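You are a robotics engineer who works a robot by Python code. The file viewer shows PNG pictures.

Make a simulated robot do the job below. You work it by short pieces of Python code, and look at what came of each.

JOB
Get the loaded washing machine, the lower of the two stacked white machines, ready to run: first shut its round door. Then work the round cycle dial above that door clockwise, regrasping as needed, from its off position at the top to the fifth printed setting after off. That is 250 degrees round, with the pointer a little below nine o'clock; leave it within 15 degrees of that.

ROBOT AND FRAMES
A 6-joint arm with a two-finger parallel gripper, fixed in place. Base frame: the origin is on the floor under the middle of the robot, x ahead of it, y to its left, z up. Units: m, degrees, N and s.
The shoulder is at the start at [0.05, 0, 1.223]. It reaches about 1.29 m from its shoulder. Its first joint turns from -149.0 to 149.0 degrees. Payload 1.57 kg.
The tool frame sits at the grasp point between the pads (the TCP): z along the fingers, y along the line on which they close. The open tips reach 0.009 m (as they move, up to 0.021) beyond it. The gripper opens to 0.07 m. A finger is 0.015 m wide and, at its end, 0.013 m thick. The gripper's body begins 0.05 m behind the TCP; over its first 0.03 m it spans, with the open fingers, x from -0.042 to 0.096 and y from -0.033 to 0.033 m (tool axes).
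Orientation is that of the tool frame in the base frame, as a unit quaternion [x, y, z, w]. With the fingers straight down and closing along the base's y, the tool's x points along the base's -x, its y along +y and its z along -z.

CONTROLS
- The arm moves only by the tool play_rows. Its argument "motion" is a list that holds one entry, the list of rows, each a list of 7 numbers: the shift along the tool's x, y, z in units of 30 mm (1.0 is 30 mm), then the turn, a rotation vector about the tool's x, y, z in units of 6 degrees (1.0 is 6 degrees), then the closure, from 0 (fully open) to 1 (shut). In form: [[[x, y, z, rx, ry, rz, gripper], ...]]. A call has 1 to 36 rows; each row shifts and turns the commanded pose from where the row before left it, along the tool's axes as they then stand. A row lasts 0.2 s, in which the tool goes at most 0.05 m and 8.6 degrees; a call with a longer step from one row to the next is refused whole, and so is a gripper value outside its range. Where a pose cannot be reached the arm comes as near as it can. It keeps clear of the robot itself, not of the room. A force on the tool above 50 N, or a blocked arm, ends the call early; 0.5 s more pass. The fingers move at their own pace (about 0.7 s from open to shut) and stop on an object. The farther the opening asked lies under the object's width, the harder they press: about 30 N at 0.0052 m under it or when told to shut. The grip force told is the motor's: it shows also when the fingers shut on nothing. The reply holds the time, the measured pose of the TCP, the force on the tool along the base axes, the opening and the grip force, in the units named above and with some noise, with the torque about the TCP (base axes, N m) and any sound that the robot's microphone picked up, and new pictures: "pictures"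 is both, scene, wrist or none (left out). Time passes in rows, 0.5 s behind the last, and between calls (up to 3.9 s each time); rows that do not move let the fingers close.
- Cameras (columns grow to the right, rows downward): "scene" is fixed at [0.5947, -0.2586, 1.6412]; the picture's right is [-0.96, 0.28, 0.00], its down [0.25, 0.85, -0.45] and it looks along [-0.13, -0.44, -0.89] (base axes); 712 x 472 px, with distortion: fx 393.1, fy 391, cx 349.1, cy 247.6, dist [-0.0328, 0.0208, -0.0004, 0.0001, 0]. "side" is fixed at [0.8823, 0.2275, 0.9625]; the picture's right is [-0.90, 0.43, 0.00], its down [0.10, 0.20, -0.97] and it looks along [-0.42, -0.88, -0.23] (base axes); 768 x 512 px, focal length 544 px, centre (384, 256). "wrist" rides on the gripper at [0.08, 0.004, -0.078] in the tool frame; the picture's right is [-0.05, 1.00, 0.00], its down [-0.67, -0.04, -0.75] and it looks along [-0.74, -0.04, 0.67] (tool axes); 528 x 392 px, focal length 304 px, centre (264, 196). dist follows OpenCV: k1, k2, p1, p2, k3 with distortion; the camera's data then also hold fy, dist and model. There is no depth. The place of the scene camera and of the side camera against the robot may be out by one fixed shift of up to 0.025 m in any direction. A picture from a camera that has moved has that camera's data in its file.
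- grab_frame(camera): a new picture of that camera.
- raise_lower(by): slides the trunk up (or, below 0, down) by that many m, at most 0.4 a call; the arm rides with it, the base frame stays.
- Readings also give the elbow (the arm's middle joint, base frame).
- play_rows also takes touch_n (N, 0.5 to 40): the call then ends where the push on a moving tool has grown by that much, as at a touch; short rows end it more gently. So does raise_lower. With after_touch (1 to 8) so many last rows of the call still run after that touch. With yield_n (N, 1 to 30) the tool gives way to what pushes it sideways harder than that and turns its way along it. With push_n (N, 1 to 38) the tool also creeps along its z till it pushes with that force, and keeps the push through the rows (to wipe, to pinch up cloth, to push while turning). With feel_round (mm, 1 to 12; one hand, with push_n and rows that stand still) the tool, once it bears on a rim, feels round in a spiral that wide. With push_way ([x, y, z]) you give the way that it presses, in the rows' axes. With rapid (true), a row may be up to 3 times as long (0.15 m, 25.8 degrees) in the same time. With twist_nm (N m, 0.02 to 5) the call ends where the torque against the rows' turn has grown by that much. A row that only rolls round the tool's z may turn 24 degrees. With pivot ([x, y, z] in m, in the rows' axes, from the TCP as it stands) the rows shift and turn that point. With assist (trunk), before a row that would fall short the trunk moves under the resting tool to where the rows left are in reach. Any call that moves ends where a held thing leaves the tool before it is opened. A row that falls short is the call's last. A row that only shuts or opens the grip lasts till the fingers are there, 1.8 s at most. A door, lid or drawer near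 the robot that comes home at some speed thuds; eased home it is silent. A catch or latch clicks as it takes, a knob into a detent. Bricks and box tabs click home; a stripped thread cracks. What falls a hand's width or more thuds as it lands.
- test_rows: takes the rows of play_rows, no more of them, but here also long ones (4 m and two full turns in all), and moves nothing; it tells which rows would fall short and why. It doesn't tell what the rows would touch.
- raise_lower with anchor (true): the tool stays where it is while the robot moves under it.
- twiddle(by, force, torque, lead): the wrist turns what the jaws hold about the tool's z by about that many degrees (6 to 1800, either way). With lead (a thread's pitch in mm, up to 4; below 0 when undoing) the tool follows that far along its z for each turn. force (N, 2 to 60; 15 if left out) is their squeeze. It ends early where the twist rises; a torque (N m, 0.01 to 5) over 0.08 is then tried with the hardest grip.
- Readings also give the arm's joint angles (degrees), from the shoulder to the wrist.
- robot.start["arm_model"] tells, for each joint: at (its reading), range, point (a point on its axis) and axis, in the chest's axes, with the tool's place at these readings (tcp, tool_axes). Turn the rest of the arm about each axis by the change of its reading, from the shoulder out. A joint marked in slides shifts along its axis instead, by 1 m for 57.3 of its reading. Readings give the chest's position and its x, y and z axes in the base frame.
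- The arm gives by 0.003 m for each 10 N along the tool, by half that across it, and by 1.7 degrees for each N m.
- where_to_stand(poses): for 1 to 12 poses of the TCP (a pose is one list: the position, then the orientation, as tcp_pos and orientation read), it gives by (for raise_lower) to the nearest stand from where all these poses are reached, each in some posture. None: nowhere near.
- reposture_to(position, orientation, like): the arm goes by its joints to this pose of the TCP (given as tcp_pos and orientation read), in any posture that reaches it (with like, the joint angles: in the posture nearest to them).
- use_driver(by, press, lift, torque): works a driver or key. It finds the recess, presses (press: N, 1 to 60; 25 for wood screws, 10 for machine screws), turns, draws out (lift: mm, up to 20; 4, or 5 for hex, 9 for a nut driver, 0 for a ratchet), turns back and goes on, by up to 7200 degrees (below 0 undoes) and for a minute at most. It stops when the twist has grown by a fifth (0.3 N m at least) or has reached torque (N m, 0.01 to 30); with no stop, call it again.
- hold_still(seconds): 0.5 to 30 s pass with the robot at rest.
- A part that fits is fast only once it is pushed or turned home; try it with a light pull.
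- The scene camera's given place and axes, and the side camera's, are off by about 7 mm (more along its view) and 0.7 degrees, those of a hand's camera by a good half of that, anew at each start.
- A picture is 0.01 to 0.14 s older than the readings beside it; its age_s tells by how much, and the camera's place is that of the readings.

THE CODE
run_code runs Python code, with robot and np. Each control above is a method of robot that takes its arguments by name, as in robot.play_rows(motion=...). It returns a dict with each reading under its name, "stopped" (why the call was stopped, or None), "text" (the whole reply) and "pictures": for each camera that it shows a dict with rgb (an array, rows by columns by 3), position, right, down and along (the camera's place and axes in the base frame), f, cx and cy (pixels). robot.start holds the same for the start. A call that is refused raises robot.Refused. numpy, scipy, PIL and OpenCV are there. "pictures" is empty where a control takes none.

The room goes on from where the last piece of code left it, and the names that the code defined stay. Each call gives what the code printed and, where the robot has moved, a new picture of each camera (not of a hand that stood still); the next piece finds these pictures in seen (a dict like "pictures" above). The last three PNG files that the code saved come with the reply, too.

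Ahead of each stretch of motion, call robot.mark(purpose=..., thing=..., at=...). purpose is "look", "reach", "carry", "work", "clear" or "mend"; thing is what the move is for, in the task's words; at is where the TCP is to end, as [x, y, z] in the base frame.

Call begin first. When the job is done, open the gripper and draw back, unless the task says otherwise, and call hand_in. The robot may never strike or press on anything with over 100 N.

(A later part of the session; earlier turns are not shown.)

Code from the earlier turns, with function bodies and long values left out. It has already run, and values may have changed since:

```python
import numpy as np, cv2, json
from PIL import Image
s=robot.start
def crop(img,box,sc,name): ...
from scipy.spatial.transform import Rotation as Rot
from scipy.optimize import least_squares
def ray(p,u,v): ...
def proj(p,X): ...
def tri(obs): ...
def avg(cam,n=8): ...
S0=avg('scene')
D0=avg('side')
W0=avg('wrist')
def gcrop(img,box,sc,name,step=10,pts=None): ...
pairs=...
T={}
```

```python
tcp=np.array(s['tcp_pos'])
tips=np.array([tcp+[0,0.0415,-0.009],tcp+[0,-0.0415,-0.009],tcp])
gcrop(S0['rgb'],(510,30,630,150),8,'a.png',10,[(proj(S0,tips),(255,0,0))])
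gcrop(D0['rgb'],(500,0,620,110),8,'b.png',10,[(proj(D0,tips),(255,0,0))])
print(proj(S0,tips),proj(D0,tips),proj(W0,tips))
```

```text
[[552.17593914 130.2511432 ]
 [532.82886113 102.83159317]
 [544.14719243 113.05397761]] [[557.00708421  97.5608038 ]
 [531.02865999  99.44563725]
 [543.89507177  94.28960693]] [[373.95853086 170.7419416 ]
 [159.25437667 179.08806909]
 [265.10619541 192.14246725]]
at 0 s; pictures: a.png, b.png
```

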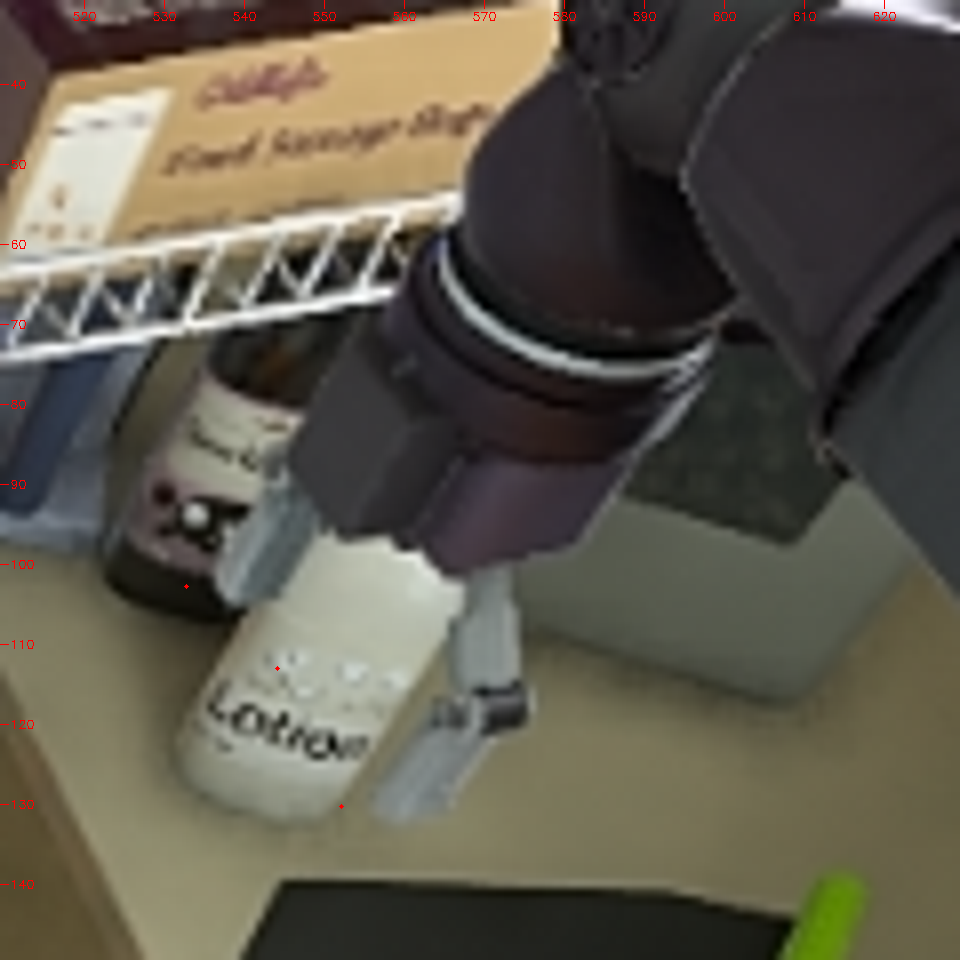

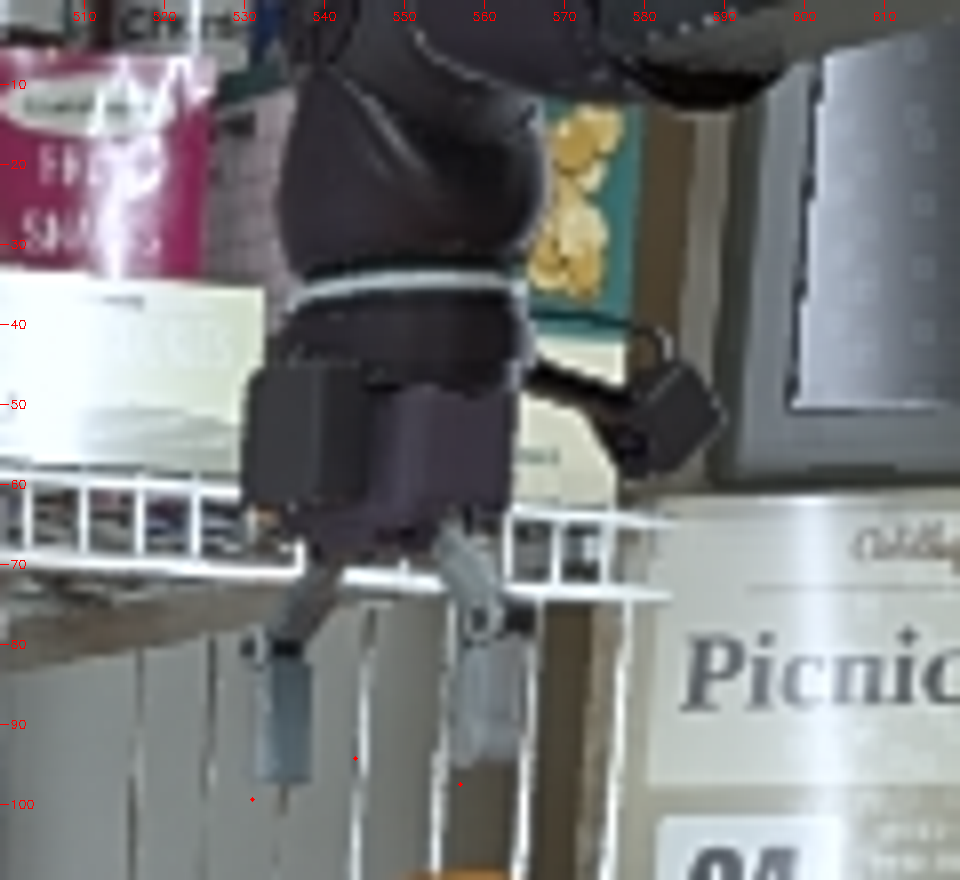

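```python
def adj(p,x):
    q=dict(p);R=Rot.from_rotvec(np.radians(x[:3])).as_matrix()
    for k in('right','down','along'): q[k]=R@np.array(p[k])
    q['position']=np.array(p['position'])+x[3:6];return q
obs={k:{'D':a,'S':b} for k,(a,b) in pairs.items()}
obs['line3']['W']=(229,150)
obs.update({'pm1':{'S':(497.5,214.5),'D':(560,412)},'pm2':{'S':(536.5,227),'D':(620.5,416.5)},'pm3':{'S':(514,191),'D':(564.5,360)},'pm4':{'S':(557,203.5),'D':(625.5,363.5)},
'rb1':{'S':(463,192.5),'D':(503.5,398)},'rb2':{'S':(506,128),'D':(526.5,298.5)},'dot':{'S':(426,118.8),'D':(432.3,230)},'gh':{'S':(559,157),'D':(596,288)},
'bag':{'S':(396,196),'D':(417,305.5),'W':(156,74.5)},'hd':{'S':(422.5,148.5),'D':(436.5,248.5),'W':(71.5,41)},
'wbr':{'S':(357.8,289.5),'W':(235.5,40.5),'D':(385,508)},'seam1':{'S':(359.5,270),'D':(385.5,436.5),'W':(233,68.5)},'seam2':{'S':(371,179),'D':(385.5,209),'W':(209,214)},
'thr':{'S':(184.5,359),'W':(274.5,186)},'tipP':{'S':(559.5,131.5),'D':(560,94.7)},'tipM':{'S':(538.7,104.5),'D':(535,97)}})
names=list(obs);C0={'S':S0,'D':D0,'W':W0}
X0=np.array([tri([(C0[c],*uv) for c,uv in obs[n].items()])[0] for n in names])
def cams(x): 
    sh=np.r_[0,0,0,x[18:21]]
    return {'S':adj(S0,x[0:6]+sh),'D':adj(D0,x[6:12]+sh),'W':adj(W0,x[12:18])}
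def res(x):
    C=cams(x);X=dict(zip(names,x[21:].reshape(-1,3)));r=[]
    for n in names:
        for c,uv in obs[n].items(): r+=list((proj(C[c],X[n])[0]-uv)/0.7)
    r+=list(x[0:3]/.5)+list(x[3:6]/.006)+list(x[6:9]/.5)+list(x[9:12]/.006)+list(x[12:15]/.35)+list(x[15:18]/.003)+list(x[18:21]/.012)
    for n in('pm1','pm2','rb1'): r.append(X[n][2]/.003)
    r.append((X['thr'][2]-.004)/.005)
    r+=list((X['tipP']-tips[0])/.003)+list((X['tipM']-tips[1])/.003)
    for a,b in(('hot','b5'),('b2','b3'),('power','start'),('l4','line_c'),('l5','line2')): r.append((X[a][2]-X[b][2])/.002)
    return np.array(r)
sol=least_squares(res,np.r_[np.zeros(21),X0.ravel()],loss='soft_l1')
x=sol.x;C=cams(x);X=dict(zip(names,x[21:].reshape(-1,3)))
print(x[:21].round(4))
for n in names: print(n,X[n].round(4),[ (c,(proj(C[c],X[n])[0]-uv).round(1)) for c,uv in obs[n].items()])
```

```text
[-5.2660e-01  1.1346e+00  7.3750e-01 -3.0000e-04 -2.4000e-03 -1.3600e-02
 -2.8550e-01 -4.1100e-02  3.4100e-02  1.8000e-03  2.0000e-03  3.7000e-03
  1.3800e-01 -3.3270e-01 -2.1400e-01  2.0000e-04 -1.0000e-03  3.3000e-03
  6.2000e-03 -1.1000e-03 -1.4600e-02]
power [ 0.7934 -0.8515  0.8651] [('D', array([-0.2,  0. ])), ('S', array([ 0.3, -0. ]))]
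hot [ 0.8056 -0.8512  0.8299] [('D', array([-0.2,  0.1])), ('S', array([ 0.3, -0. ]))]
b2 [ 0.7813 -0.8522  0.8297] [('D', array([-0.2,  0. ])), ('S', array([ 0.2, -0. ]))]
start [ 0.6081 -0.8514  0.8647] [('D', array([-0.1, -0.1])), ('S', array([0.2, 0. ]))]
b3 [ 0.6211 -0.85    0.8294] [('D', array([-0.2, -0.1])), ('S', array([0.3, 0. ]))]
b4 [ 0.5967 -0.851   0.8293] [('D', array([-0.1, -0. ])), ('S', array([0.1, 0. ]))]
b5 [ 0.5729 -0.8508  0.8294] [('D', array([-0.1, -0.1])), ('S', array([0.1, 0. ]))]
disp [ 0.5357 -0.8516  0.8506] [('D', array([0., 0.])), ('S', array([-0., -0.]))]
bar_top [ 0.7008 -0.8235  0.8683] [('D', array([0.1, 0. ])), ('S', array([-0.2, -0. ]))]
bar_bot [ 0.7017 -0.8244  0.8261] [('D', array([0., 0.])), ('S', array([-0.1, -0. ]))]
off [ 0.7012 -0.8506  0.8831] [('D', array([0.2, 0. ])), ('S', array([-0.2, -0. ]))]
drawer_br [ 0.8381 -0.8502  0.7857] [('D', array([0.1, 0. ])), ('S', array([-0.2, -0. ]))]
line_c [ 0.5198 -0.8528  0.7703] [('D', array([ 0.3, -0.2])), ('S', array([-0.4, -0. ]))]
line2 [ 0.4383 -0.8571  0.6412] [('D', array([0. , 0.2])), ('S', array([-0. , -0.1]))]
line3 [ 0.4192 -0.8556  0.5393] [('D', array([0.1, 0.1])), ('S', array([0.1, 0.3])), ('W', array([-0.3,  0.2]))]
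l4 [ 0.8815 -0.8555  0.7711] [('D', array([0.1, 0.2])), ('S', array([-0.2, -0.1]))]
l5 [ 0.9772 -0.8565  0.6405] [('D', array([-0.1, -0.2])), ('S', array([0.2, 0.1]))]
pm1 [-4.073e-01 -1.064e+00 -5.000e-04] [('S', array([-0.2,  0.1])), ('D', array([ 0.1, -0.2]))]
pm2 [-5.654e-01 -9.472e-01  7.000e-04] [('S', array([0.8, 0. ])), ('D', array([-0.4,  0.3]))]
pm3 [-0.4146 -1.067   0.1907] [('S', array([-0.7, -0.2])), ('D', array([ 0.5, -0. ]))]
pm4 [-0.572  -0.9527  0.1927] [('S', array([0., 0.])), ('D', array([-0.,  0.]))]
rb1 [-2.9420e-01 -1.2317e+00 -2.0000e-04] [('S', array([-0.3, -0. ])), ('D', array([ 0.2, -0.1]))]
rb2 [-0.4356 -1.3037  0.3407] [('S', array([0.2, 0.1])), ('D', array([-0.2,  0. ]))]
dot [ 0.0748 -1.1411  0.6682] [('S', array([-0.2, -0. ])), ('D', array([0.1, 0. ]))]
gh [-0.4812 -1.0224  0.4492] [('S', array([0.2, 0.1])), ('D', array([-0.2,  0. ]))]
bag [ 0.2179 -0.9769  0.5043] [('S', array([-0.9, -0.6])), ('D', array([-0.6, -0.6])), ('W', array([ 0.9, -8.7]))]
hd [ 0.1152 -1.0459  0.6331] [('S', array([0.2, 0.9])), ('D', array([0.7, 0.4])), ('W', array([-0.4,  0.5]))]
wbr [ 0.3668 -0.8624  0.0161] [('S', array([-0.1, -1. ])), ('W', array([ 0.3, -0. ])), ('D', array([0. , 0.1]))]
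seam1 [ 0.3674 -0.8586  0.221 ] [('S', array([ 0.3, -0.1])), ('D', array([-0.2,  0. ])), ('W', array([ 0.1, -0. ]))]
seam2 [ 0.3607 -0.8643  0.7829] [('S', array([-0.8,  0.1])), ('D', array([0.8, 0. ])), ('W', array([-0.1,  0.1]))]
thr [ 1.1226 -0.7542  0.0036] [('S', array([0.2, 0.2])), ('W', array([-0.3,  0.3]))]
tipP [ 0.0225 -0.7044  1.0289] [('S', array([-0.3,  0. ])), ('D', array([ 0.2, -0.2]))]
tipM [ 0.0235 -0.7859  1.0282] [('S', array([ 0.6, -0. ])), ('D', array([-0.8,  0.1]))]
at 0 s; pictures: none, as the robot has not moved
```

```python
def px(L,x0,y0,sc): return np.array([[x0+a/sc-.5,y0+b/sc-.5] for a,b in L])
w_out=px([(640,528),(560,545),(480,590),(400,660),(340,755),(305,850),(297,920),(305,990),(328,1040),(700,535),(785,875),(740,960),(680,1030),(620,1070),(540,1098)],180,20,4)
d_in=px([(490,306),(400,320),(330,375),(288,470),(276,560),(285,660),(320,780),(370,880),(410,930),(600,328),(700,392),(800,500),(870,630),(903,760),(903,860),(890,930)],20,200,3)
d_out=px([(510,187),(640,208),(760,270),(880,385),(970,540),(1022,700),(1033,820),(1020,930)],20,200,3)
s_out=px([(125,277),(200,315),(300,375),(400,445),(500,520),(600,598),(700,683),(800,778),(860,850),(871,875)],150,215,5)
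s_in=px([(175,413),(250,480),(350,563),(450,640),(550,715),(650,785),(700,825)],150,215,5)
s_hole=px([(640,58),(500,75),(380,115),(280,175),(235,240),(245,290),(330,345),(450,358),(600,342),(740,285),(840,210),(862,160),(830,100),(750,68)],150,215,5)
d_hole=px([(690,207),(760,218),(840,265),(900,340),(928,420),(600,750),(500,735),(420,685),(700,735),(780,695)],20,200,3)
def circ(c,th,R,off=0,n=720):
    a=np.linspace(0,2*np.pi,n);t=np.radians(th);e=np.array([-np.cos(t),np.sin(t),0]);nn=np.array([np.sin(t),np.cos(t),0])
    return np.array(c)+off*nn+R*(np.outer(np.cos(a),e)+np.outer(np.sin(a),[0,0,1]))
def cd(p,Xc,uv):
    q=proj(p,Xc);out=[]
    for u in uv:
        i=np.argmin(((q[:-1]-u)**2).sum(1));t=q[i+1]-q[i];t/=np.linalg.norm(t);d=u-q[i];out.append(t[0]*d[1]-t[1]*d[0])
    return np.array(out)
def r2(z):
    c=z[:3];A=circ(c,z[3],z[4]);B=circ(c,z[3],z[5],z[6])
    return np.r_[cd(C['W'],A,w_out),cd(C['D'],A,d_out),cd(C['S'],A,s_out),cd(C['D'],B,d_in),cd(C['S'],B,s_in)]
f=least_squares(r2,[.8,-.62,.5,55,.24,.19,.04],loss='soft_l1');print(f.x.round(4),np.round(f.fun,1));door=f.x
def r3(z):
    A=circ(z[:3],0,z[3]);return np.r_[cd(C['S'],A,s_hole),cd(C['D'],A,d_hole)]
g=least_squares(r3,[.7,-.85,.5,.18],loss='soft_l1');print(g.x.round(4),np.round(g.fun,1));hole=g.x
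A=circ(door[:3],door[3],door[4],n=100);B=circ(door[:3],door[3],door[5],door[6],n=100);H=circ(hole[:3],0,hole[3],n=100)
for c,box,sc,nm in(('S',(150,215,370,410),5,'a.png'),('D',(20,200,420,512),3,'b.png'),('W',(180,20,430,320),4,'c.png')):
    gcrop(C[c]['rgb'],box,sc,nm,20,[(proj(C[c],A),(255,0,0)),(proj(C[c],B),(0,255,0)),(proj(C[c],H),(0,0,255))])
```

```text
[ 7.78300e-01 -6.35100e-01  4.81300e-01  5.09582e+01  2.69800e-01
  2.18800e-01  3.84000e-02] [-0.2  0.1  1.   0.8  1.8  1.6  1.3  0.4 -0.1 -0.2  1.1 -0.6 -1.8 -1.3
  0.3  1.6  0.4  0.2 -0.7 -2.9 -2.4 -1.1  2.   2.6 -0.9  0.2  0.9  1.4
  2.   2.2  1.8  0.8  0.2 -0.8  0.1 -0.3 -1.8 -1.4 -0.5  1.6  4.2  4.2
  0.6  0.1  0.1 -0.  -0.2 -0.3  0.9 -1.4 -2.  -2.6 -3.5 -3.4 -1.1 -0.3]
[ 0.7041 -0.8623  0.4819  0.1977] [-0.9 -1.2 -1.4 -0.9 -0.3 -0.7 -0.8 -1.4 -1.2 -2.3 -1.2  0.1  0.4 -0.4
  1.6  1.9  0.  -0.7  0.6  0.   1.2  1.   0.2 -0.5]
at 0 s; pictures: a.png, b.png, c.png
```

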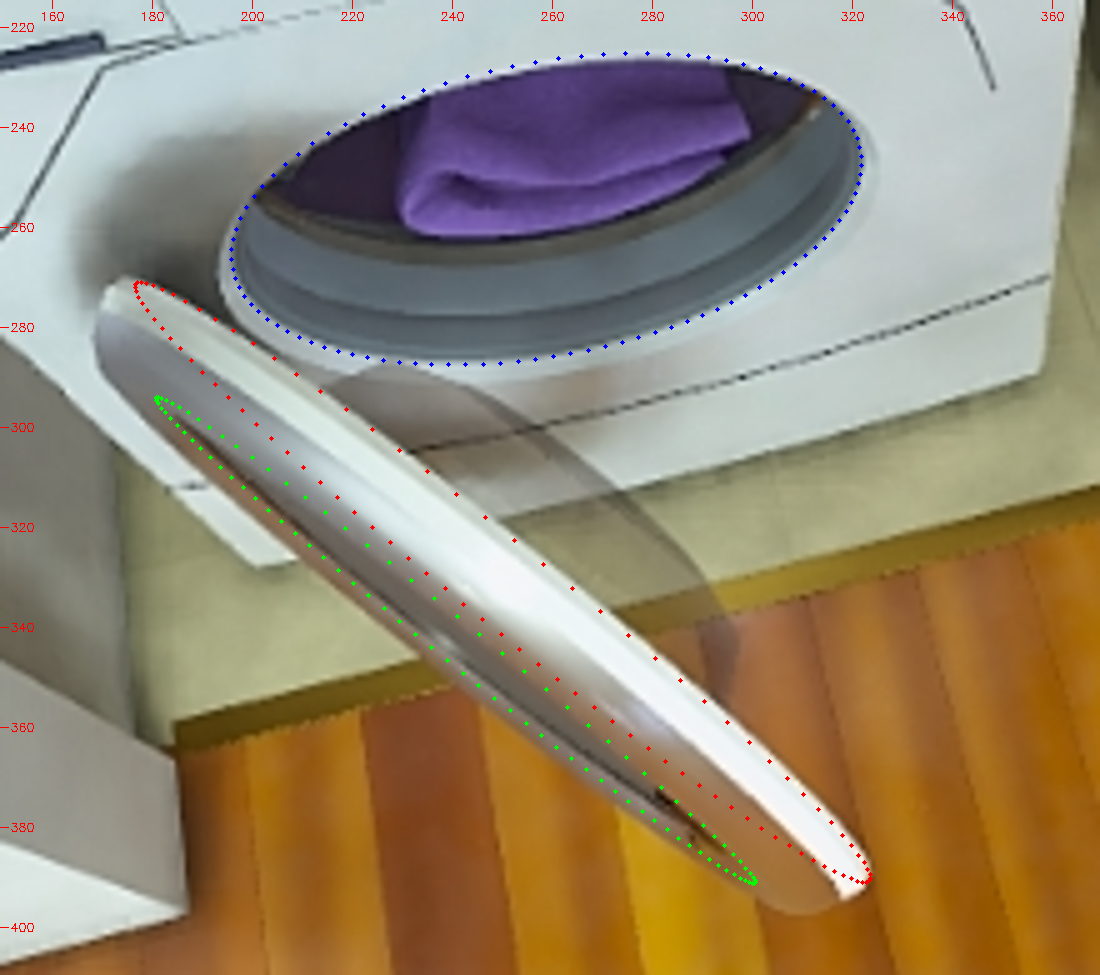

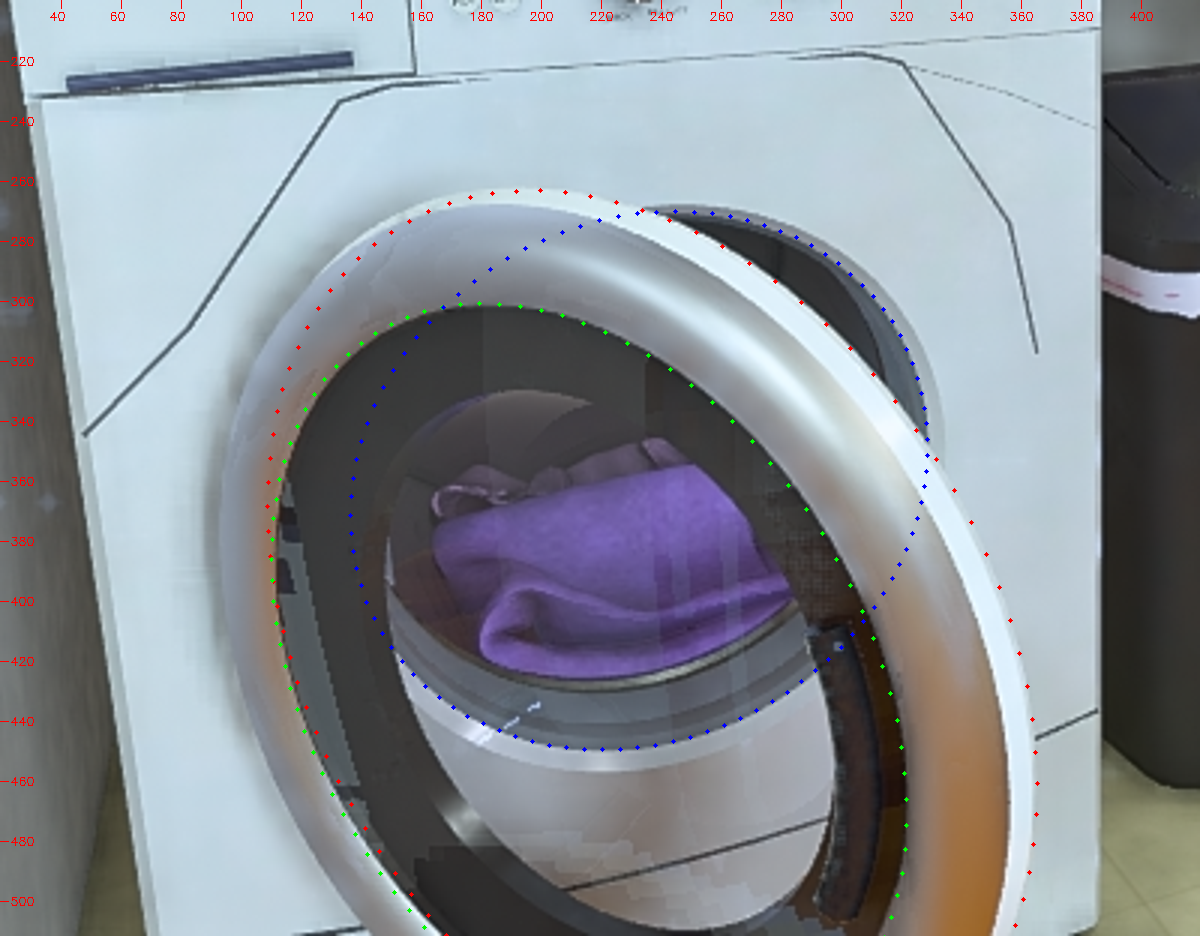

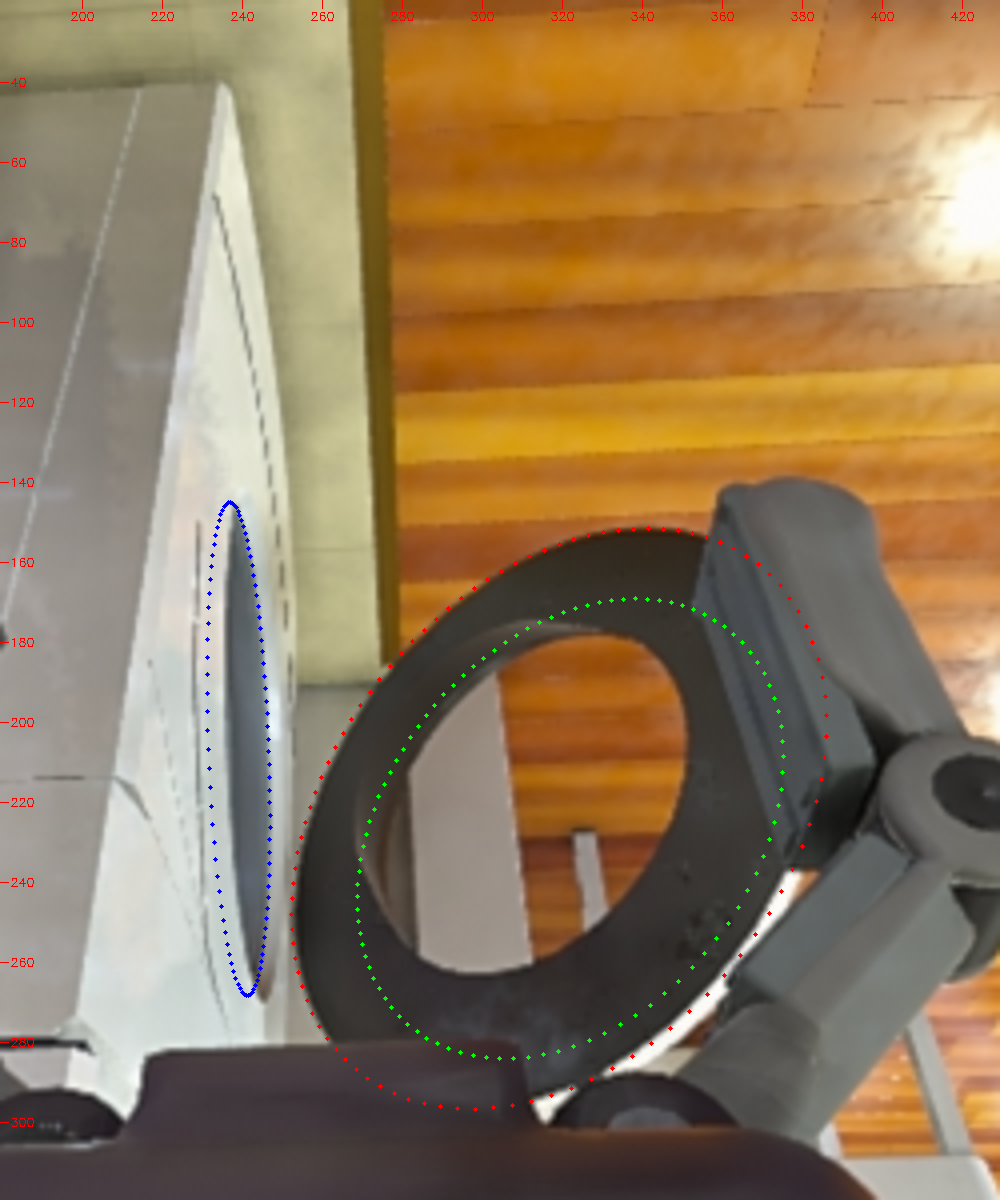

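```python
def Rtool(yaw=0,pitch=0,roll=0):
    # z toward -y, x up; yaw: door-like angle (z toward -x), pitch: down; roll about z
    R0=np.array([[0,0,1.],[-1,0,0],[0,-1,0]]).T
    R0[:,1]=np.cross(R0[:,2],R0[:,0])
    return Rot.from_euler('z',-yaw,degrees=True)*Rot.from_matrix(R0)*Rot.from_euler('y',-pitch,degrees=True)*Rot.from_euler('z',roll,degrees=True)
print(Rtool(20,30).as_matrix().round(2))
def rows_of(p,R,poses):
    out=[];p=np.array(p,float)
    for q,Q,g in poses:
        out.append([*(R.inv().apply(np.array(q)-p)/.03),*(np.degrees((R.inv()*Q).as_rotvec())/6),float(g)]);p=np.array(q,float);R=Q
    return [[float(v) for v in r] for r in out]
cur=s
def pose(r=None):
    r=r or cur; return np.array(r['tcp_pos']),Rot.from_quat(r['orientation'])
p0,R0=pose()
def T_(poses):
    print(robot.test_rows(motion=[rows_of(*pose(),poses)])['text']);print('--')
T_([(p0+[0,0,-.03*k],R0,0) for k in range(1,12)])
T_([([.72,-.40,1.22],Rtool(20),1)])
T_([([.72,-.40,1.0],Rtool(20),1),([.72,-.40,.6],Rtool(20),1)])
for P_ in ([[.72,-.40,.6,*Rtool(20).as_quat()],[.49,-.79,.6,*Rtool(0).as_quat()]],[[.701,-.833,.847,*Rtool(0,0,r).as_quat()] for r in(0,90,180,250)]):
    print(robot.where_to_stand(poses=[[float(v) for v in q] for q in P_])['text'])
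```

```text
[[-0.17 -0.94 -0.3 ]
 [-0.47  0.34 -0.81]
 [ 0.87  0.   -0.5 ]]
would fall short: row 1, 2, 3, 4, 5, 6, 7, 8, 9, 10, 11 (row 1: the arm can't take that pose from this posture; short by 0.029 m and 0.0 degrees; no clear posture reaches the last pose from here; with assist the robot looks for a place from which the rows are in reach)
--
would fall short: row 1 (row 1: the arm can't take that pose from this posture; short by 0.795 m and 108.0 degrees; no clear posture reaches the last pose from here; with assist the robot looks for a place from which the rows are in reach)
--
would fall short: row 1, 2 (row 1: the arm can't take that pose from this posture; short by 0.742 m and 104.0 degrees; no clear posture reaches the last pose from here; with assist the robot looks for a place from which the rows are in reach)
--
by: None
by: None
at 0 s; pictures: scene, wrist, side
```

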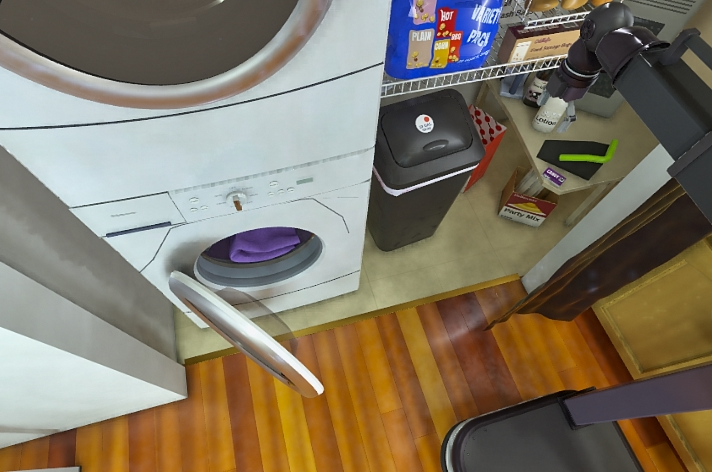

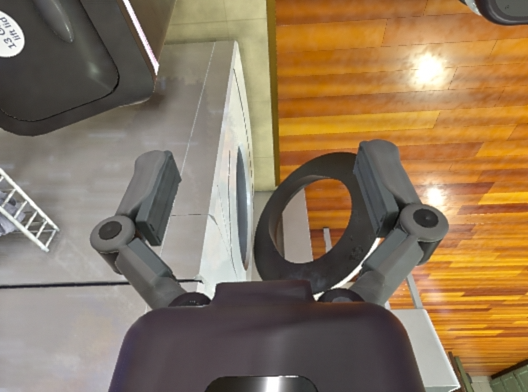

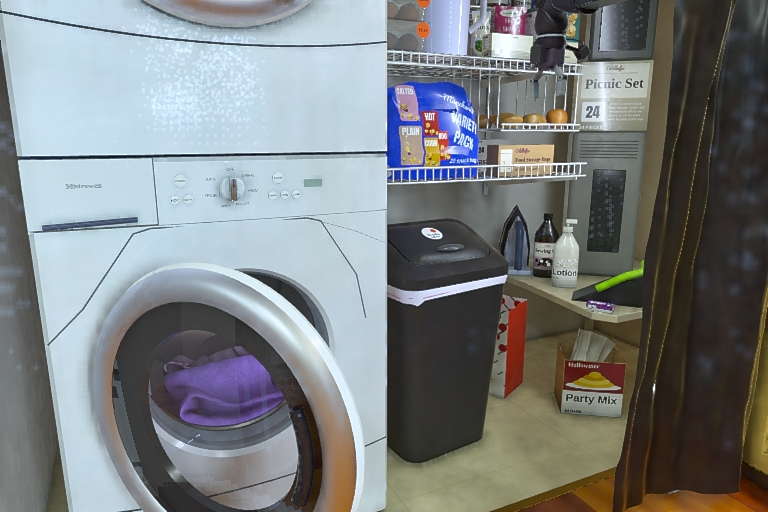

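```python
AM=s['arm_model'];q_at=np.array(AM['at'])
def fk(q,cz):
    p=np.array(AM['tcp'],float);R=Rot.from_matrix(np.array(AM['tool_axes']).T)
    for i in range(6,-1,-1):
        ax=np.array(AM['axis'][i],float)
        if np.linalg.norm(ax)<.5: continue
        ax/=np.linalg.norm(ax);d=q[i]-q_at[i]
        if AM['slides'][i]: p=p+ax*d/57.3
        else:
            r=Rot.from_rotvec(ax*np.radians(d));o=np.array(AM['point'][i]);p=o+r.apply(p-o);R=r*R
    return p+[0,0,cz],R
def q7(z): return np.array([z[0],0.01,z[1]/2,z[1]/2,z[2],z[3],z[4]])
def ik(p,R,z0,cz0=1.0):
    def f(z):
        a,A=fk(q7(z),z[5]);return np.r_[(a-p)*100,np.degrees((A.inv()*R).as_rotvec())]
    r=least_squares(f,np.r_[z0[:5],cz0]);return r.x
print(fk(q_at,1.224))
hinge=np.array([.963,-.822])
for nm,p,R in(('pre',[.715,-.40,.6],Rtool(20)),('shut',[.49,-.79,.6],Rtool(0)),('dial',[.701,-.833,.847],Rtool(0))):
    print(nm,ik(np.array(p),R,[40,15,-90,-50,-90]).round(3))
zs=np.array([92.06,15.25,0,-90,-92.1]);ze=ik(np.array([.715,-.40,.6]),Rtool(20),[40,15,-90,-50,-90])[:5]
N=24
path=[(*fk(q7(zs+(ze-zs)*k/N),1.224),1) for k in range(1,N+1)]
T_(path)
print(np.abs(np.array(rows_of(p0,R0,path))).max(0))
```

```text
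(array([ 0.0235, -0.7457,  1.0381]), Rotation.from_matrix(array([[-9.99999870e-01, -5.00009925e-04, -9.99499850e-05],
                            [-4.99989925e-04,  9.99999855e-01, -2.00024970e-04],
                            [ 1.00049985e-04, -1.99974970e-04, -9.99999975e-01]])))
pre [ 17.184  16.173 -89.992 -92.815 -89.998   0.6  ]
shut [ 53.945  15.297 -89.989 -36.053 -90.001   0.6  ]
dial [ 44.837  25.068 -89.991 -45.162 -90.      0.847]
every row is in reach
--
[0.95438757 0.24785952 1.39957642 0.49983026 0.64645745 0.50100542
 1.        ]
at 0 s; pictures: scene, wrist, side
```

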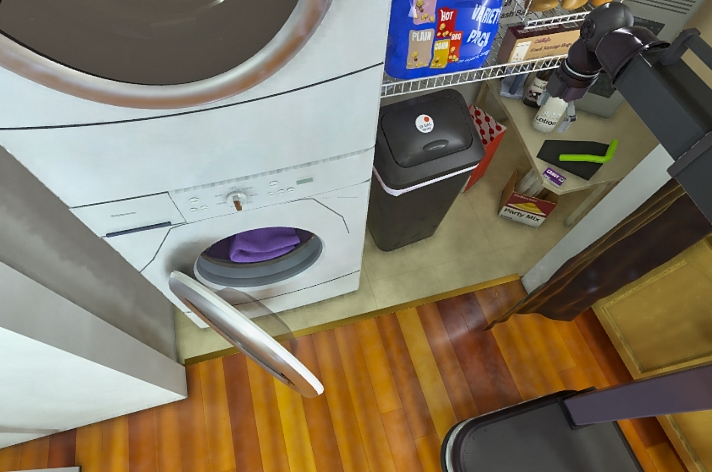

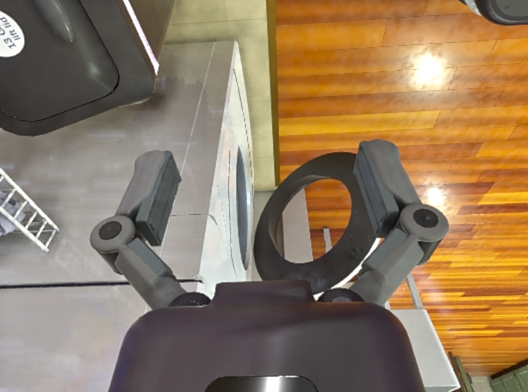

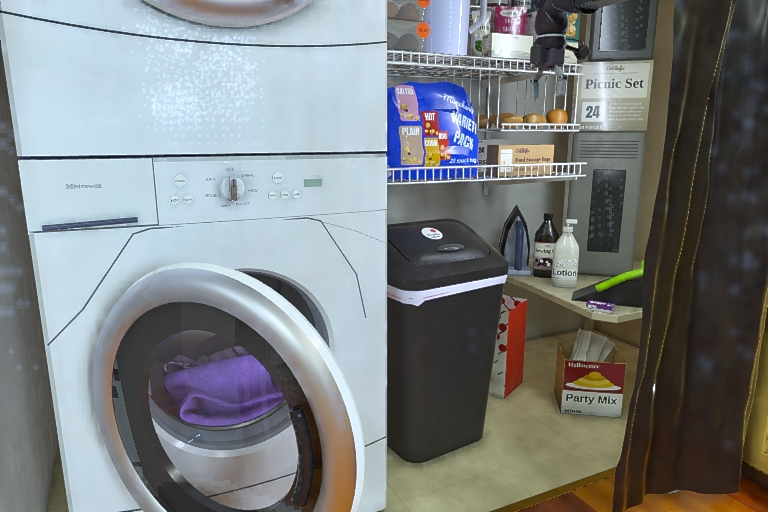

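```python
def ease(N,a=.2):
    t=(np.arange(N)+.5)/N;v=np.minimum(1,np.minimum(t,1-t)/a);return np.cumsum(v)/v.sum()
def show(r):
    global cur
    cur=r;print(r['text']);print('stopped:',r['stopped'])
RAD=.455;TIP=.021;ZD=.61
def door_pose(a,z):
    yaw=25*np.clip((a-4)/55,0,1);R=Rtool(yaw)
    tip=np.array([hinge[0]-RAD*np.cos(np.radians(a)),hinge[1]+RAD*np.sin(np.radians(a)),z])
    return tip-TIP*R.apply([0,0,1]),R
pp,RR=door_pose(59,1.224)
ze=ik(pp,RR,[20,15,-90,-90,-90])[:5];print(pp,ze)
def rad(e): return .7463+(e-15.25)/57.3
def wxy(z): return rad(z[1])*np.array([np.cos(np.radians(z[0])),np.sin(np.radians(z[0]))])
def wpath(zs,ze,ts):
    out=[]
    for t in ts:
        w=wxy(zs)*(1-t)+wxy(ze)*t;z=zs+(ze-zs)*t
        z[0]=np.degrees(np.arctan2(w[1],w[0]));z[1]=(np.linalg.norm(w)-.7463)*57.3+15.25;out.append(z)
    return out
ts=ease(25)
path=[(*fk(q7(z),1.224),min(1,t*1.5)) for z,t in zip(wpath(zs,ze,ts),ts)]
rows=rows_of(*pose(),path);A=np.array(rows)
print(np.linalg.norm(A[:,:3],axis=1).max()*.03,np.linalg.norm(A[:,3:6],axis=1).max()*6)
t=robot.test_rows(motion=[rows])['text'];print(t)
if t.startswith('every'):
    robot.mark(purpose='reach',thing="washing machine's round door",at=[float(pp[0]),float(pp[1]),ZD])
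    show(robot.play_rows(motion=[rows]))
    if cur['stopped'] is None: show(robot.raise_lower(by=-0.377))
```

```text
[ 0.73753266 -0.41295641  1.224     ] [ 17.69899026  18.55412599 -89.99194259 -97.29966935 -89.99849212]
0.05074081002499337 6.056400454863217
every row is in reach
Traceback (most recent call last):
  File "code10", line 28, in <module>
    show(robot.play_rows(motion=[rows]))
         ~~~~~~~~~~~~~~~^^^^^^^^^^^^^^^
Refused: row 20 steps farther than a row can; nothing moved
at 0 s; pictures: scene, wrist, side
```

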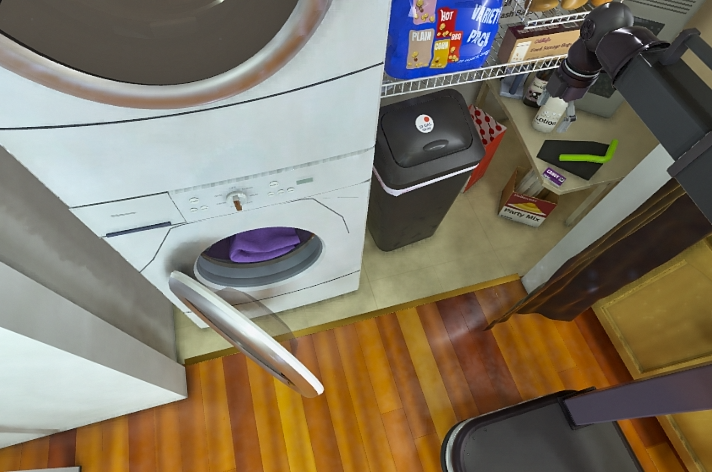

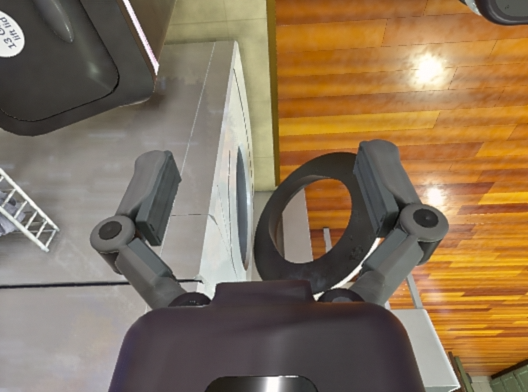

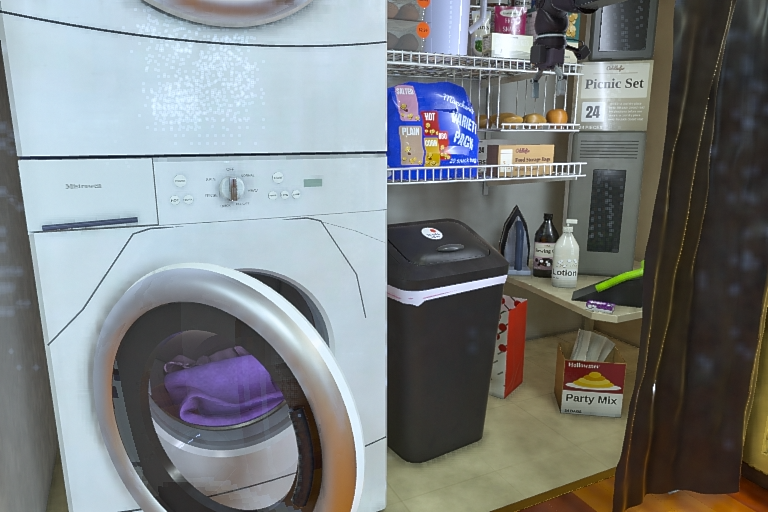

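```python
ts=ease(28)
path=[(*fk(q7(z),1.224),min(1,t*1.5)) for z,t in zip(wpath(zs,ze,ts),ts)]
rows=rows_of(*pose(),path)
t=robot.test_rows(motion=[rows])['text'];print(t)
if t.startswith('every'):
    robot.mark(purpose='reach',thing="washing machine's round door",at=[float(pp[0]),float(pp[1]),ZD])
    show(robot.play_rows(motion=[rows]))
    if cur['stopped'] is None: show(robot.raise_lower(by=-0.377))
```

```text
every row is in reach
time: 2.1
tcp_pos: [0.1337, -0.6447, 1.0473]
orientation: [-0.121, 0.978, -0.002, -0.171]
contact_force: [0.3, -0.7, 0.8]
torque: [0.01, 0.01, 0.03]
gripper_width: 0.0459
finger_force: 0.1
joint angles: [77.1, 0.0, 4.2, 5.7, -19.7, -91.8, -91.5]
elbow: [0.1707, -0.5371, 1.2233]
out of reach, approached as far as the arm can: row 8 (row 8: the arm can't take that pose from this posture; short by 0.01 m and 2.0 degrees)
joints allow a turn about the tool's z of: [260.0, -80.0]
trunk travel left (down, up): [-0.718, 0.252]
chest position: [0.0004, -0.0007, 1.224]
chest axes: [[1.0, 0.0004, 0.0004], [-0.0004, 1.0, 0.0003], [-0.0004, -0.0003, 1.0]]
stopped: None
time: 6.7
tcp_pos: [0.1336, -0.6443, 0.6701]
orientation: [-0.121, 0.978, -0.002, -0.17]
contact_force: [-0.4, 0.4, -0.3]
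torque: [0.0, -0.01, -0.02]
gripper_width: 0.0459
finger_force: 0.1
joint angles: [77.1, 0.0, 4.2, 5.7, -19.6, -91.8, -91.6]
elbow: [0.1736, -0.5395, 0.8474]
trunk travel left (down, up): [-0.341, 0.629]
chest position: [0.0001, -0.0002, 0.8471]
chest axes: [[1.0, 0.0003, 0.0002], [-0.0003, 1.0, 0.0001], [-0.0002, -0.0001, 1.0]]
stopped: None
at 7 s; pictures: scene, wrist, side
```

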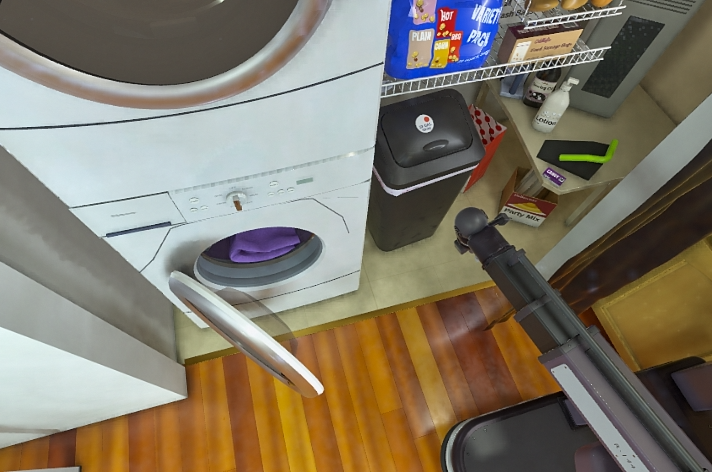

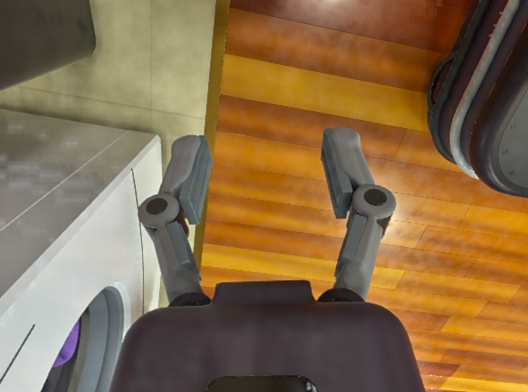

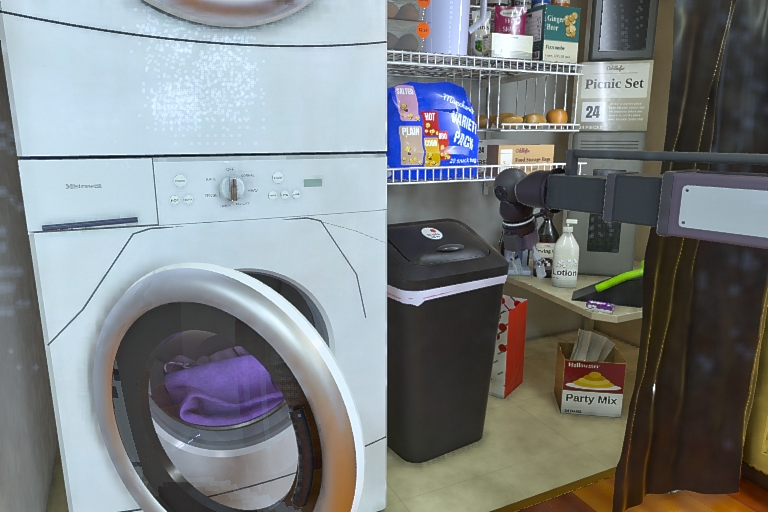

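```python
Z=wpath(zs,ze,ts)
for k in (5,6,7,8): print(k+1,Z[k].round(2),path[k][0].round(4),path[k][1].as_quat().round(3))
print(fk(np.array(cur['joint angles']),cur['chest position'][2]))
print(np.round(rows[:9],3))
print(list(cur.keys()))
```

```text
6 [ 82.66  11.42 -12.9  -91.05 -91.8 ] [ 0.0954 -0.6757  1.0428] [-0.078  0.991  0.004 -0.113]
7 [ 79.38  10.47 -16.91 -91.37 -91.71] [ 0.1184 -0.657   1.0462] [-0.104  0.984  0.    -0.148]
8 [ 75.95   9.65 -20.92 -91.7  -91.61] [ 0.142  -0.6399  1.0504] [-0.131  0.974 -0.005 -0.182]
9 [ 72.37   8.97 -24.93 -92.02 -91.52] [ 0.1664 -0.6242  1.0555] [-0.159  0.963 -0.013 -0.216]
(array([ 0.13391745, -0.64453598,  0.67204139]), Rotation.from_matrix(array([[-0.9119038 , -0.23837381, -0.33407992],
                            [-0.23744048,  0.97039232, -0.04428053],
                            [ 0.33474391,  0.03894451, -0.94150403]])))
[[-0.072  0.072  0.007 -0.007  0.081 -0.025  0.006]
 [-0.2    0.21  -0.003 -0.019  0.179 -0.116  0.024]
 [-0.337  0.339 -0.015 -0.027  0.298 -0.196  0.054]
 [-0.48   0.451 -0.045 -0.025  0.419 -0.282  0.096]
 [-0.629  0.535 -0.102 -0.011  0.541 -0.375  0.149]
 [-0.783  0.581 -0.195  0.022  0.665 -0.475  0.215]
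 [-0.808  0.501 -0.287  0.066  0.682 -0.498  0.282]
 [-0.811  0.403 -0.381  0.112  0.686 -0.508  0.349]
 [-0.803  0.3   -0.477  0.159  0.691 -0.511  0.416]]
['stopped', 'text', 'time', 'tcp_pos', 'orientation', 'contact_force', 'torque', 'gripper_width', 'finger_force', 'joint angles', 'elbow', 'trunk travel left (down, up)', 'chest position', 'chest axes', 'pictures']
at 7 s; pictures: none, as the robot has not moved
```

```python
def zcur():
    j=cur['joint angles'];return np.array([j[0],j[2]+j[3],j[4],j[5],j[6]])
def hand_pts(p,R):
    L=[[0,0,.021],[0,0,0],[0,.045,-.02],[0,-.045,-.02]]+[[x,y,z] for x in(-.045,.1) for y in(-.04,.04) for z in(-.05,-.1)]+[[x,y,-.186] for x in(-.06,.06) for y in(-.06,.06)]
    return p+R.apply(np.array(L))
def door_dist(Pts,ang=None):
    t=np.radians(door[3]);n=np.array([np.sin(t),np.cos(t),0]);d=Pts-door[:3];h=d@n;r=np.linalg.norm(d-np.outer(h,n),axis=1)
    return np.hypot(np.maximum(0,r-.272),np.maximum(0,np.maximum(h-.045,-h))).min()
cz=cur['chest position'][2];z1=zcur();ts=ease(36,.12)
Z=[z1+(ze-z1)*t for t in ts]
pm,Rm=fk(q7(z1),cz)
path=[(*fk(q7(z),cz),min(1,.35+t)) for z,t in zip(Z,ts)]
print('clear',min(door_dist(hand_pts(p,R)) for p,R,g in path), np.abs(np.diff(Z,axis=0)).max(0))
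print('clear lowering',min(door_dist(hand_pts(path[-1][0]-[0,0,d],path[-1][1])) for d in np.linspace(0,.237,20)))
rows=rows_of(pm,Rm,path)
t=robot.test_rows(motion=[rows])['text'];print(t)
if t.startswith('every'):
    robot.mark(purpose='reach',thing="washing machine's round door",at=[float(pp[0]),float(pp[1]),ZD])
    show(robot.play_rows(motion=[rows],pictures='wrist'));W1=cur['pictures']['wrist'];r_W1=cur
    Image.fromarray(W1['rgb']).save('a.png')
    if cur['stopped'] is None and np.linalg.norm(np.array(cur['tcp_pos'][:2])-pp[:2])<.008: show(robot.raise_lower(by=ZD-cz))
```

```text
clear 0.05680870963958011 [1.87362998 0.27296893 2.2203066  0.17347088 0.05051485]
clear lowering 0.04435381996873966
every row is in reach
time: 9.9
tcp_pos: [0.3316, -0.6478, 0.7145]
orientation: [-0.266, 0.885, -0.082, -0.372]
contact_force: [0.0, -0.7, 0.5]
torque: [-0.03, -0.01, 0.04]
gripper_width: 0.0188
finger_force: 0.1
joint angles: [55.9, 0.0, 5.8, 7.2, -44.7, -93.6, -90.8]
elbow: [0.3897, -0.5029, 0.8448]
out of reach, approached as far as the arm can: row 14 (row 14: the arm can't take that pose from this posture; short by 0.01 m and 2.0 degrees)
joints allow a turn about the tool's z of: [260.0, -80.0]
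trunk travel left (down, up): [-0.341, 0.629]
chest position: [-0.0006, -0.0001, 0.8451]
chest axes: [[1.0, 0.0003, 0.0002], [-0.0003, 1.0, 0.0], [-0.0002, 0.0, 1.0]]
stopped: None
at 10 s; pictures: scene, wrist, side, a.png
```

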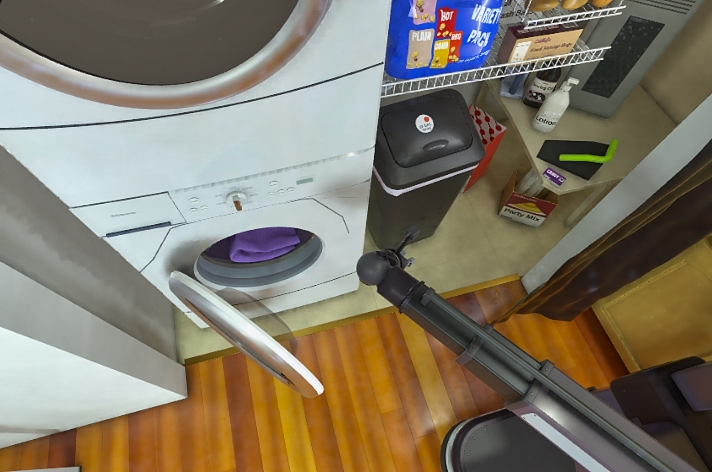

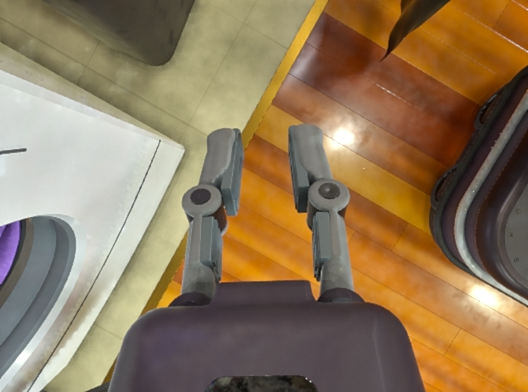

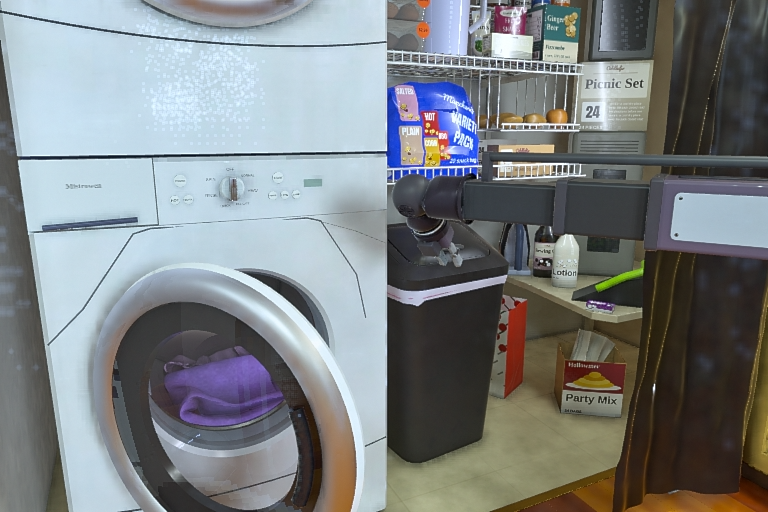

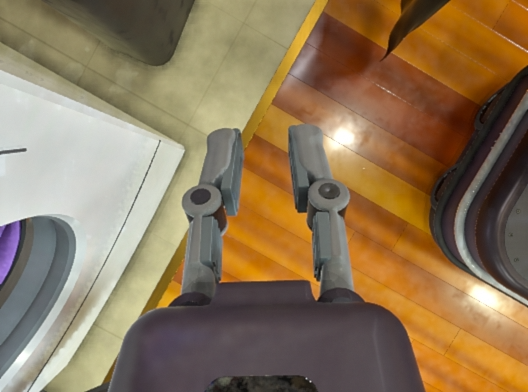

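```python
for k in (11,12,13,14): print(k+1,Z[k].round(2),path[k][0].round(4),path[k][1].as_quat().round(3))
print(zcur(),fk(np.array(cur['joint angles']),cur['chest position'][2])[0])
# alternative conventions
for mode in ('before','mid','after'):
    p,R=pm.copy(),Rm
    for r in rows[:14]:
        d=np.array(r[:3])*.03;w=np.radians(np.array(r[3:6])*6)
        Rs={'before':R,'mid':R*Rot.from_rotvec(w/2),'after':R*Rot.from_rotvec(w)}[mode]
        p=p+Rs.apply(d);R=R*Rot.from_rotvec(w)
    print(mode,p.round(4),ik(p,R,zcur(),cz).round(4))
print(np.round(rows[:15],3))
```

```text
12 [ 58.64  12.59 -41.47 -93.51 -91.1 ] [ 0.3035 -0.6518  0.7081] [-0.251  0.901 -0.065 -0.349]
13 [ 56.77  12.86 -43.69 -93.68 -91.05] [ 0.3226 -0.6496  0.713 ] [-0.262  0.89  -0.074 -0.366]
14 [ 54.89  13.14 -45.91 -93.86 -91.  ] [ 0.3419 -0.6467  0.7181] [-0.273  0.879 -0.085 -0.382]
15 [ 53.02  13.41 -48.14 -94.03 -90.95] [ 0.3615 -0.6431  0.7233] [-0.283  0.868 -0.096 -0.398]
[ 55.9  13.  -44.7 -93.6 -90.8] [ 0.3319281  -0.64889065  0.71322178]
before [ 0.3419 -0.6467  0.7181] [ 54.894   13.1352 -45.9147 -93.856  -91.0013   0.8471]
mid [ 0.3427 -0.6434  0.7145] [ 54.6914  13.0049 -45.9051 -94.0015 -90.86     0.8435]
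after [ 0.3433 -0.6401  0.7109] [ 54.4955  12.8721 -45.8954 -94.1422 -90.7234   0.8399]
[[-0.048 -0.025 -0.028  0.008  0.044 -0.032  0.354]
 [-0.146 -0.073 -0.087  0.024  0.132 -0.095  0.365]
 [-0.243 -0.123 -0.151  0.043  0.221 -0.156  0.383]
 [-0.338 -0.173 -0.226  0.066  0.31  -0.215  0.408]
 [-0.413 -0.217 -0.303  0.092  0.383 -0.261  0.44 ]
 [-0.406 -0.221 -0.331  0.104  0.384 -0.254  0.471]
 [-0.397 -0.225 -0.359  0.115  0.385 -0.247  0.503]
 [-0.388 -0.229 -0.387  0.125  0.385 -0.24   0.535]
 [-0.377 -0.232 -0.415  0.136  0.386 -0.232  0.566]
 [-0.365 -0.235 -0.442  0.146  0.386 -0.224  0.598]
 [-0.352 -0.238 -0.47   0.156  0.387 -0.216  0.629]
 [-0.338 -0.24  -0.496  0.166  0.387 -0.207  0.661]
 [-0.323 -0.242 -0.523  0.175  0.387 -0.198  0.692]
 [-0.307 -0.244 -0.549  0.184  0.387 -0.188  0.724]
 [-0.289 -0.245 -0.574  0.193  0.387 -0.178  0.755]]
at 10 s; pictures: none, as the robot has not moved
```

```python
p,R=pose()
for dz in (-.02,-.01,-.006,-.004,-.003,-.002,-.001,0,.001,.002,.003,.004,.006,.01,.02):
    t=robot.test_rows(motion=[rows_of(p,R,[(p+[0,0,dz],R,.73)])])['text'];print(dz,t[:130])
r=robot.test_rows(motion=[[[0,0,0,0,0,0,.73]]]);print({k:v for k,v in r.items() if k!='pictures'})
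```

```text
-0.02 would fall short: row 1 (row 1: the arm can't take that pose from this posture; short by 0.018 m and 0.0 degrees; no clear posture
-0.01 would fall short: row 1 (row 1: the arm can't take that pose from this posture; short by 0.009 m and 0.0 degrees; no clear posture
-0.006 would fall short: row 1 (row 1: the arm can't take that pose from this posture; short by 0.005 m and 0.0 degrees; no clear posture
-0.004 every row is in reach
-0.003 every row is in reach
-0.002 every row is in reach
-0.001 every row is in reach
0 every row is in reach
0.001 every row is in reach
0.002 every row is in reach
0.003 would fall short: row 1 (row 1: the arm can't take that pose from this posture; short by 0.004 m and 0.0 degrees; no clear posture
0.004 would fall short: row 1 (row 1: the arm can't take that pose from this posture; short by 0.005 m and 0.0 degrees; no clear posture
0.006 would fall short: row 1 (row 1: the arm can't take that pose from this posture; short by 0.007 m and 0.0 degrees; no clear posture
0.01 would fall short: row 1 (row 1: the arm can't take that pose from this posture; short by 0.011 m and 0.0 degrees; no clear posture
0.02 would fall short: row 1 (row 1: the arm can't take that pose from this posture; short by 0.021 m and 0.0 degrees; no clear posture
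{'stopped': None, 'text': 'every row is in reach', 'every row is in reach': ''}
at 10 s; pictures: scene, wrist, side
```

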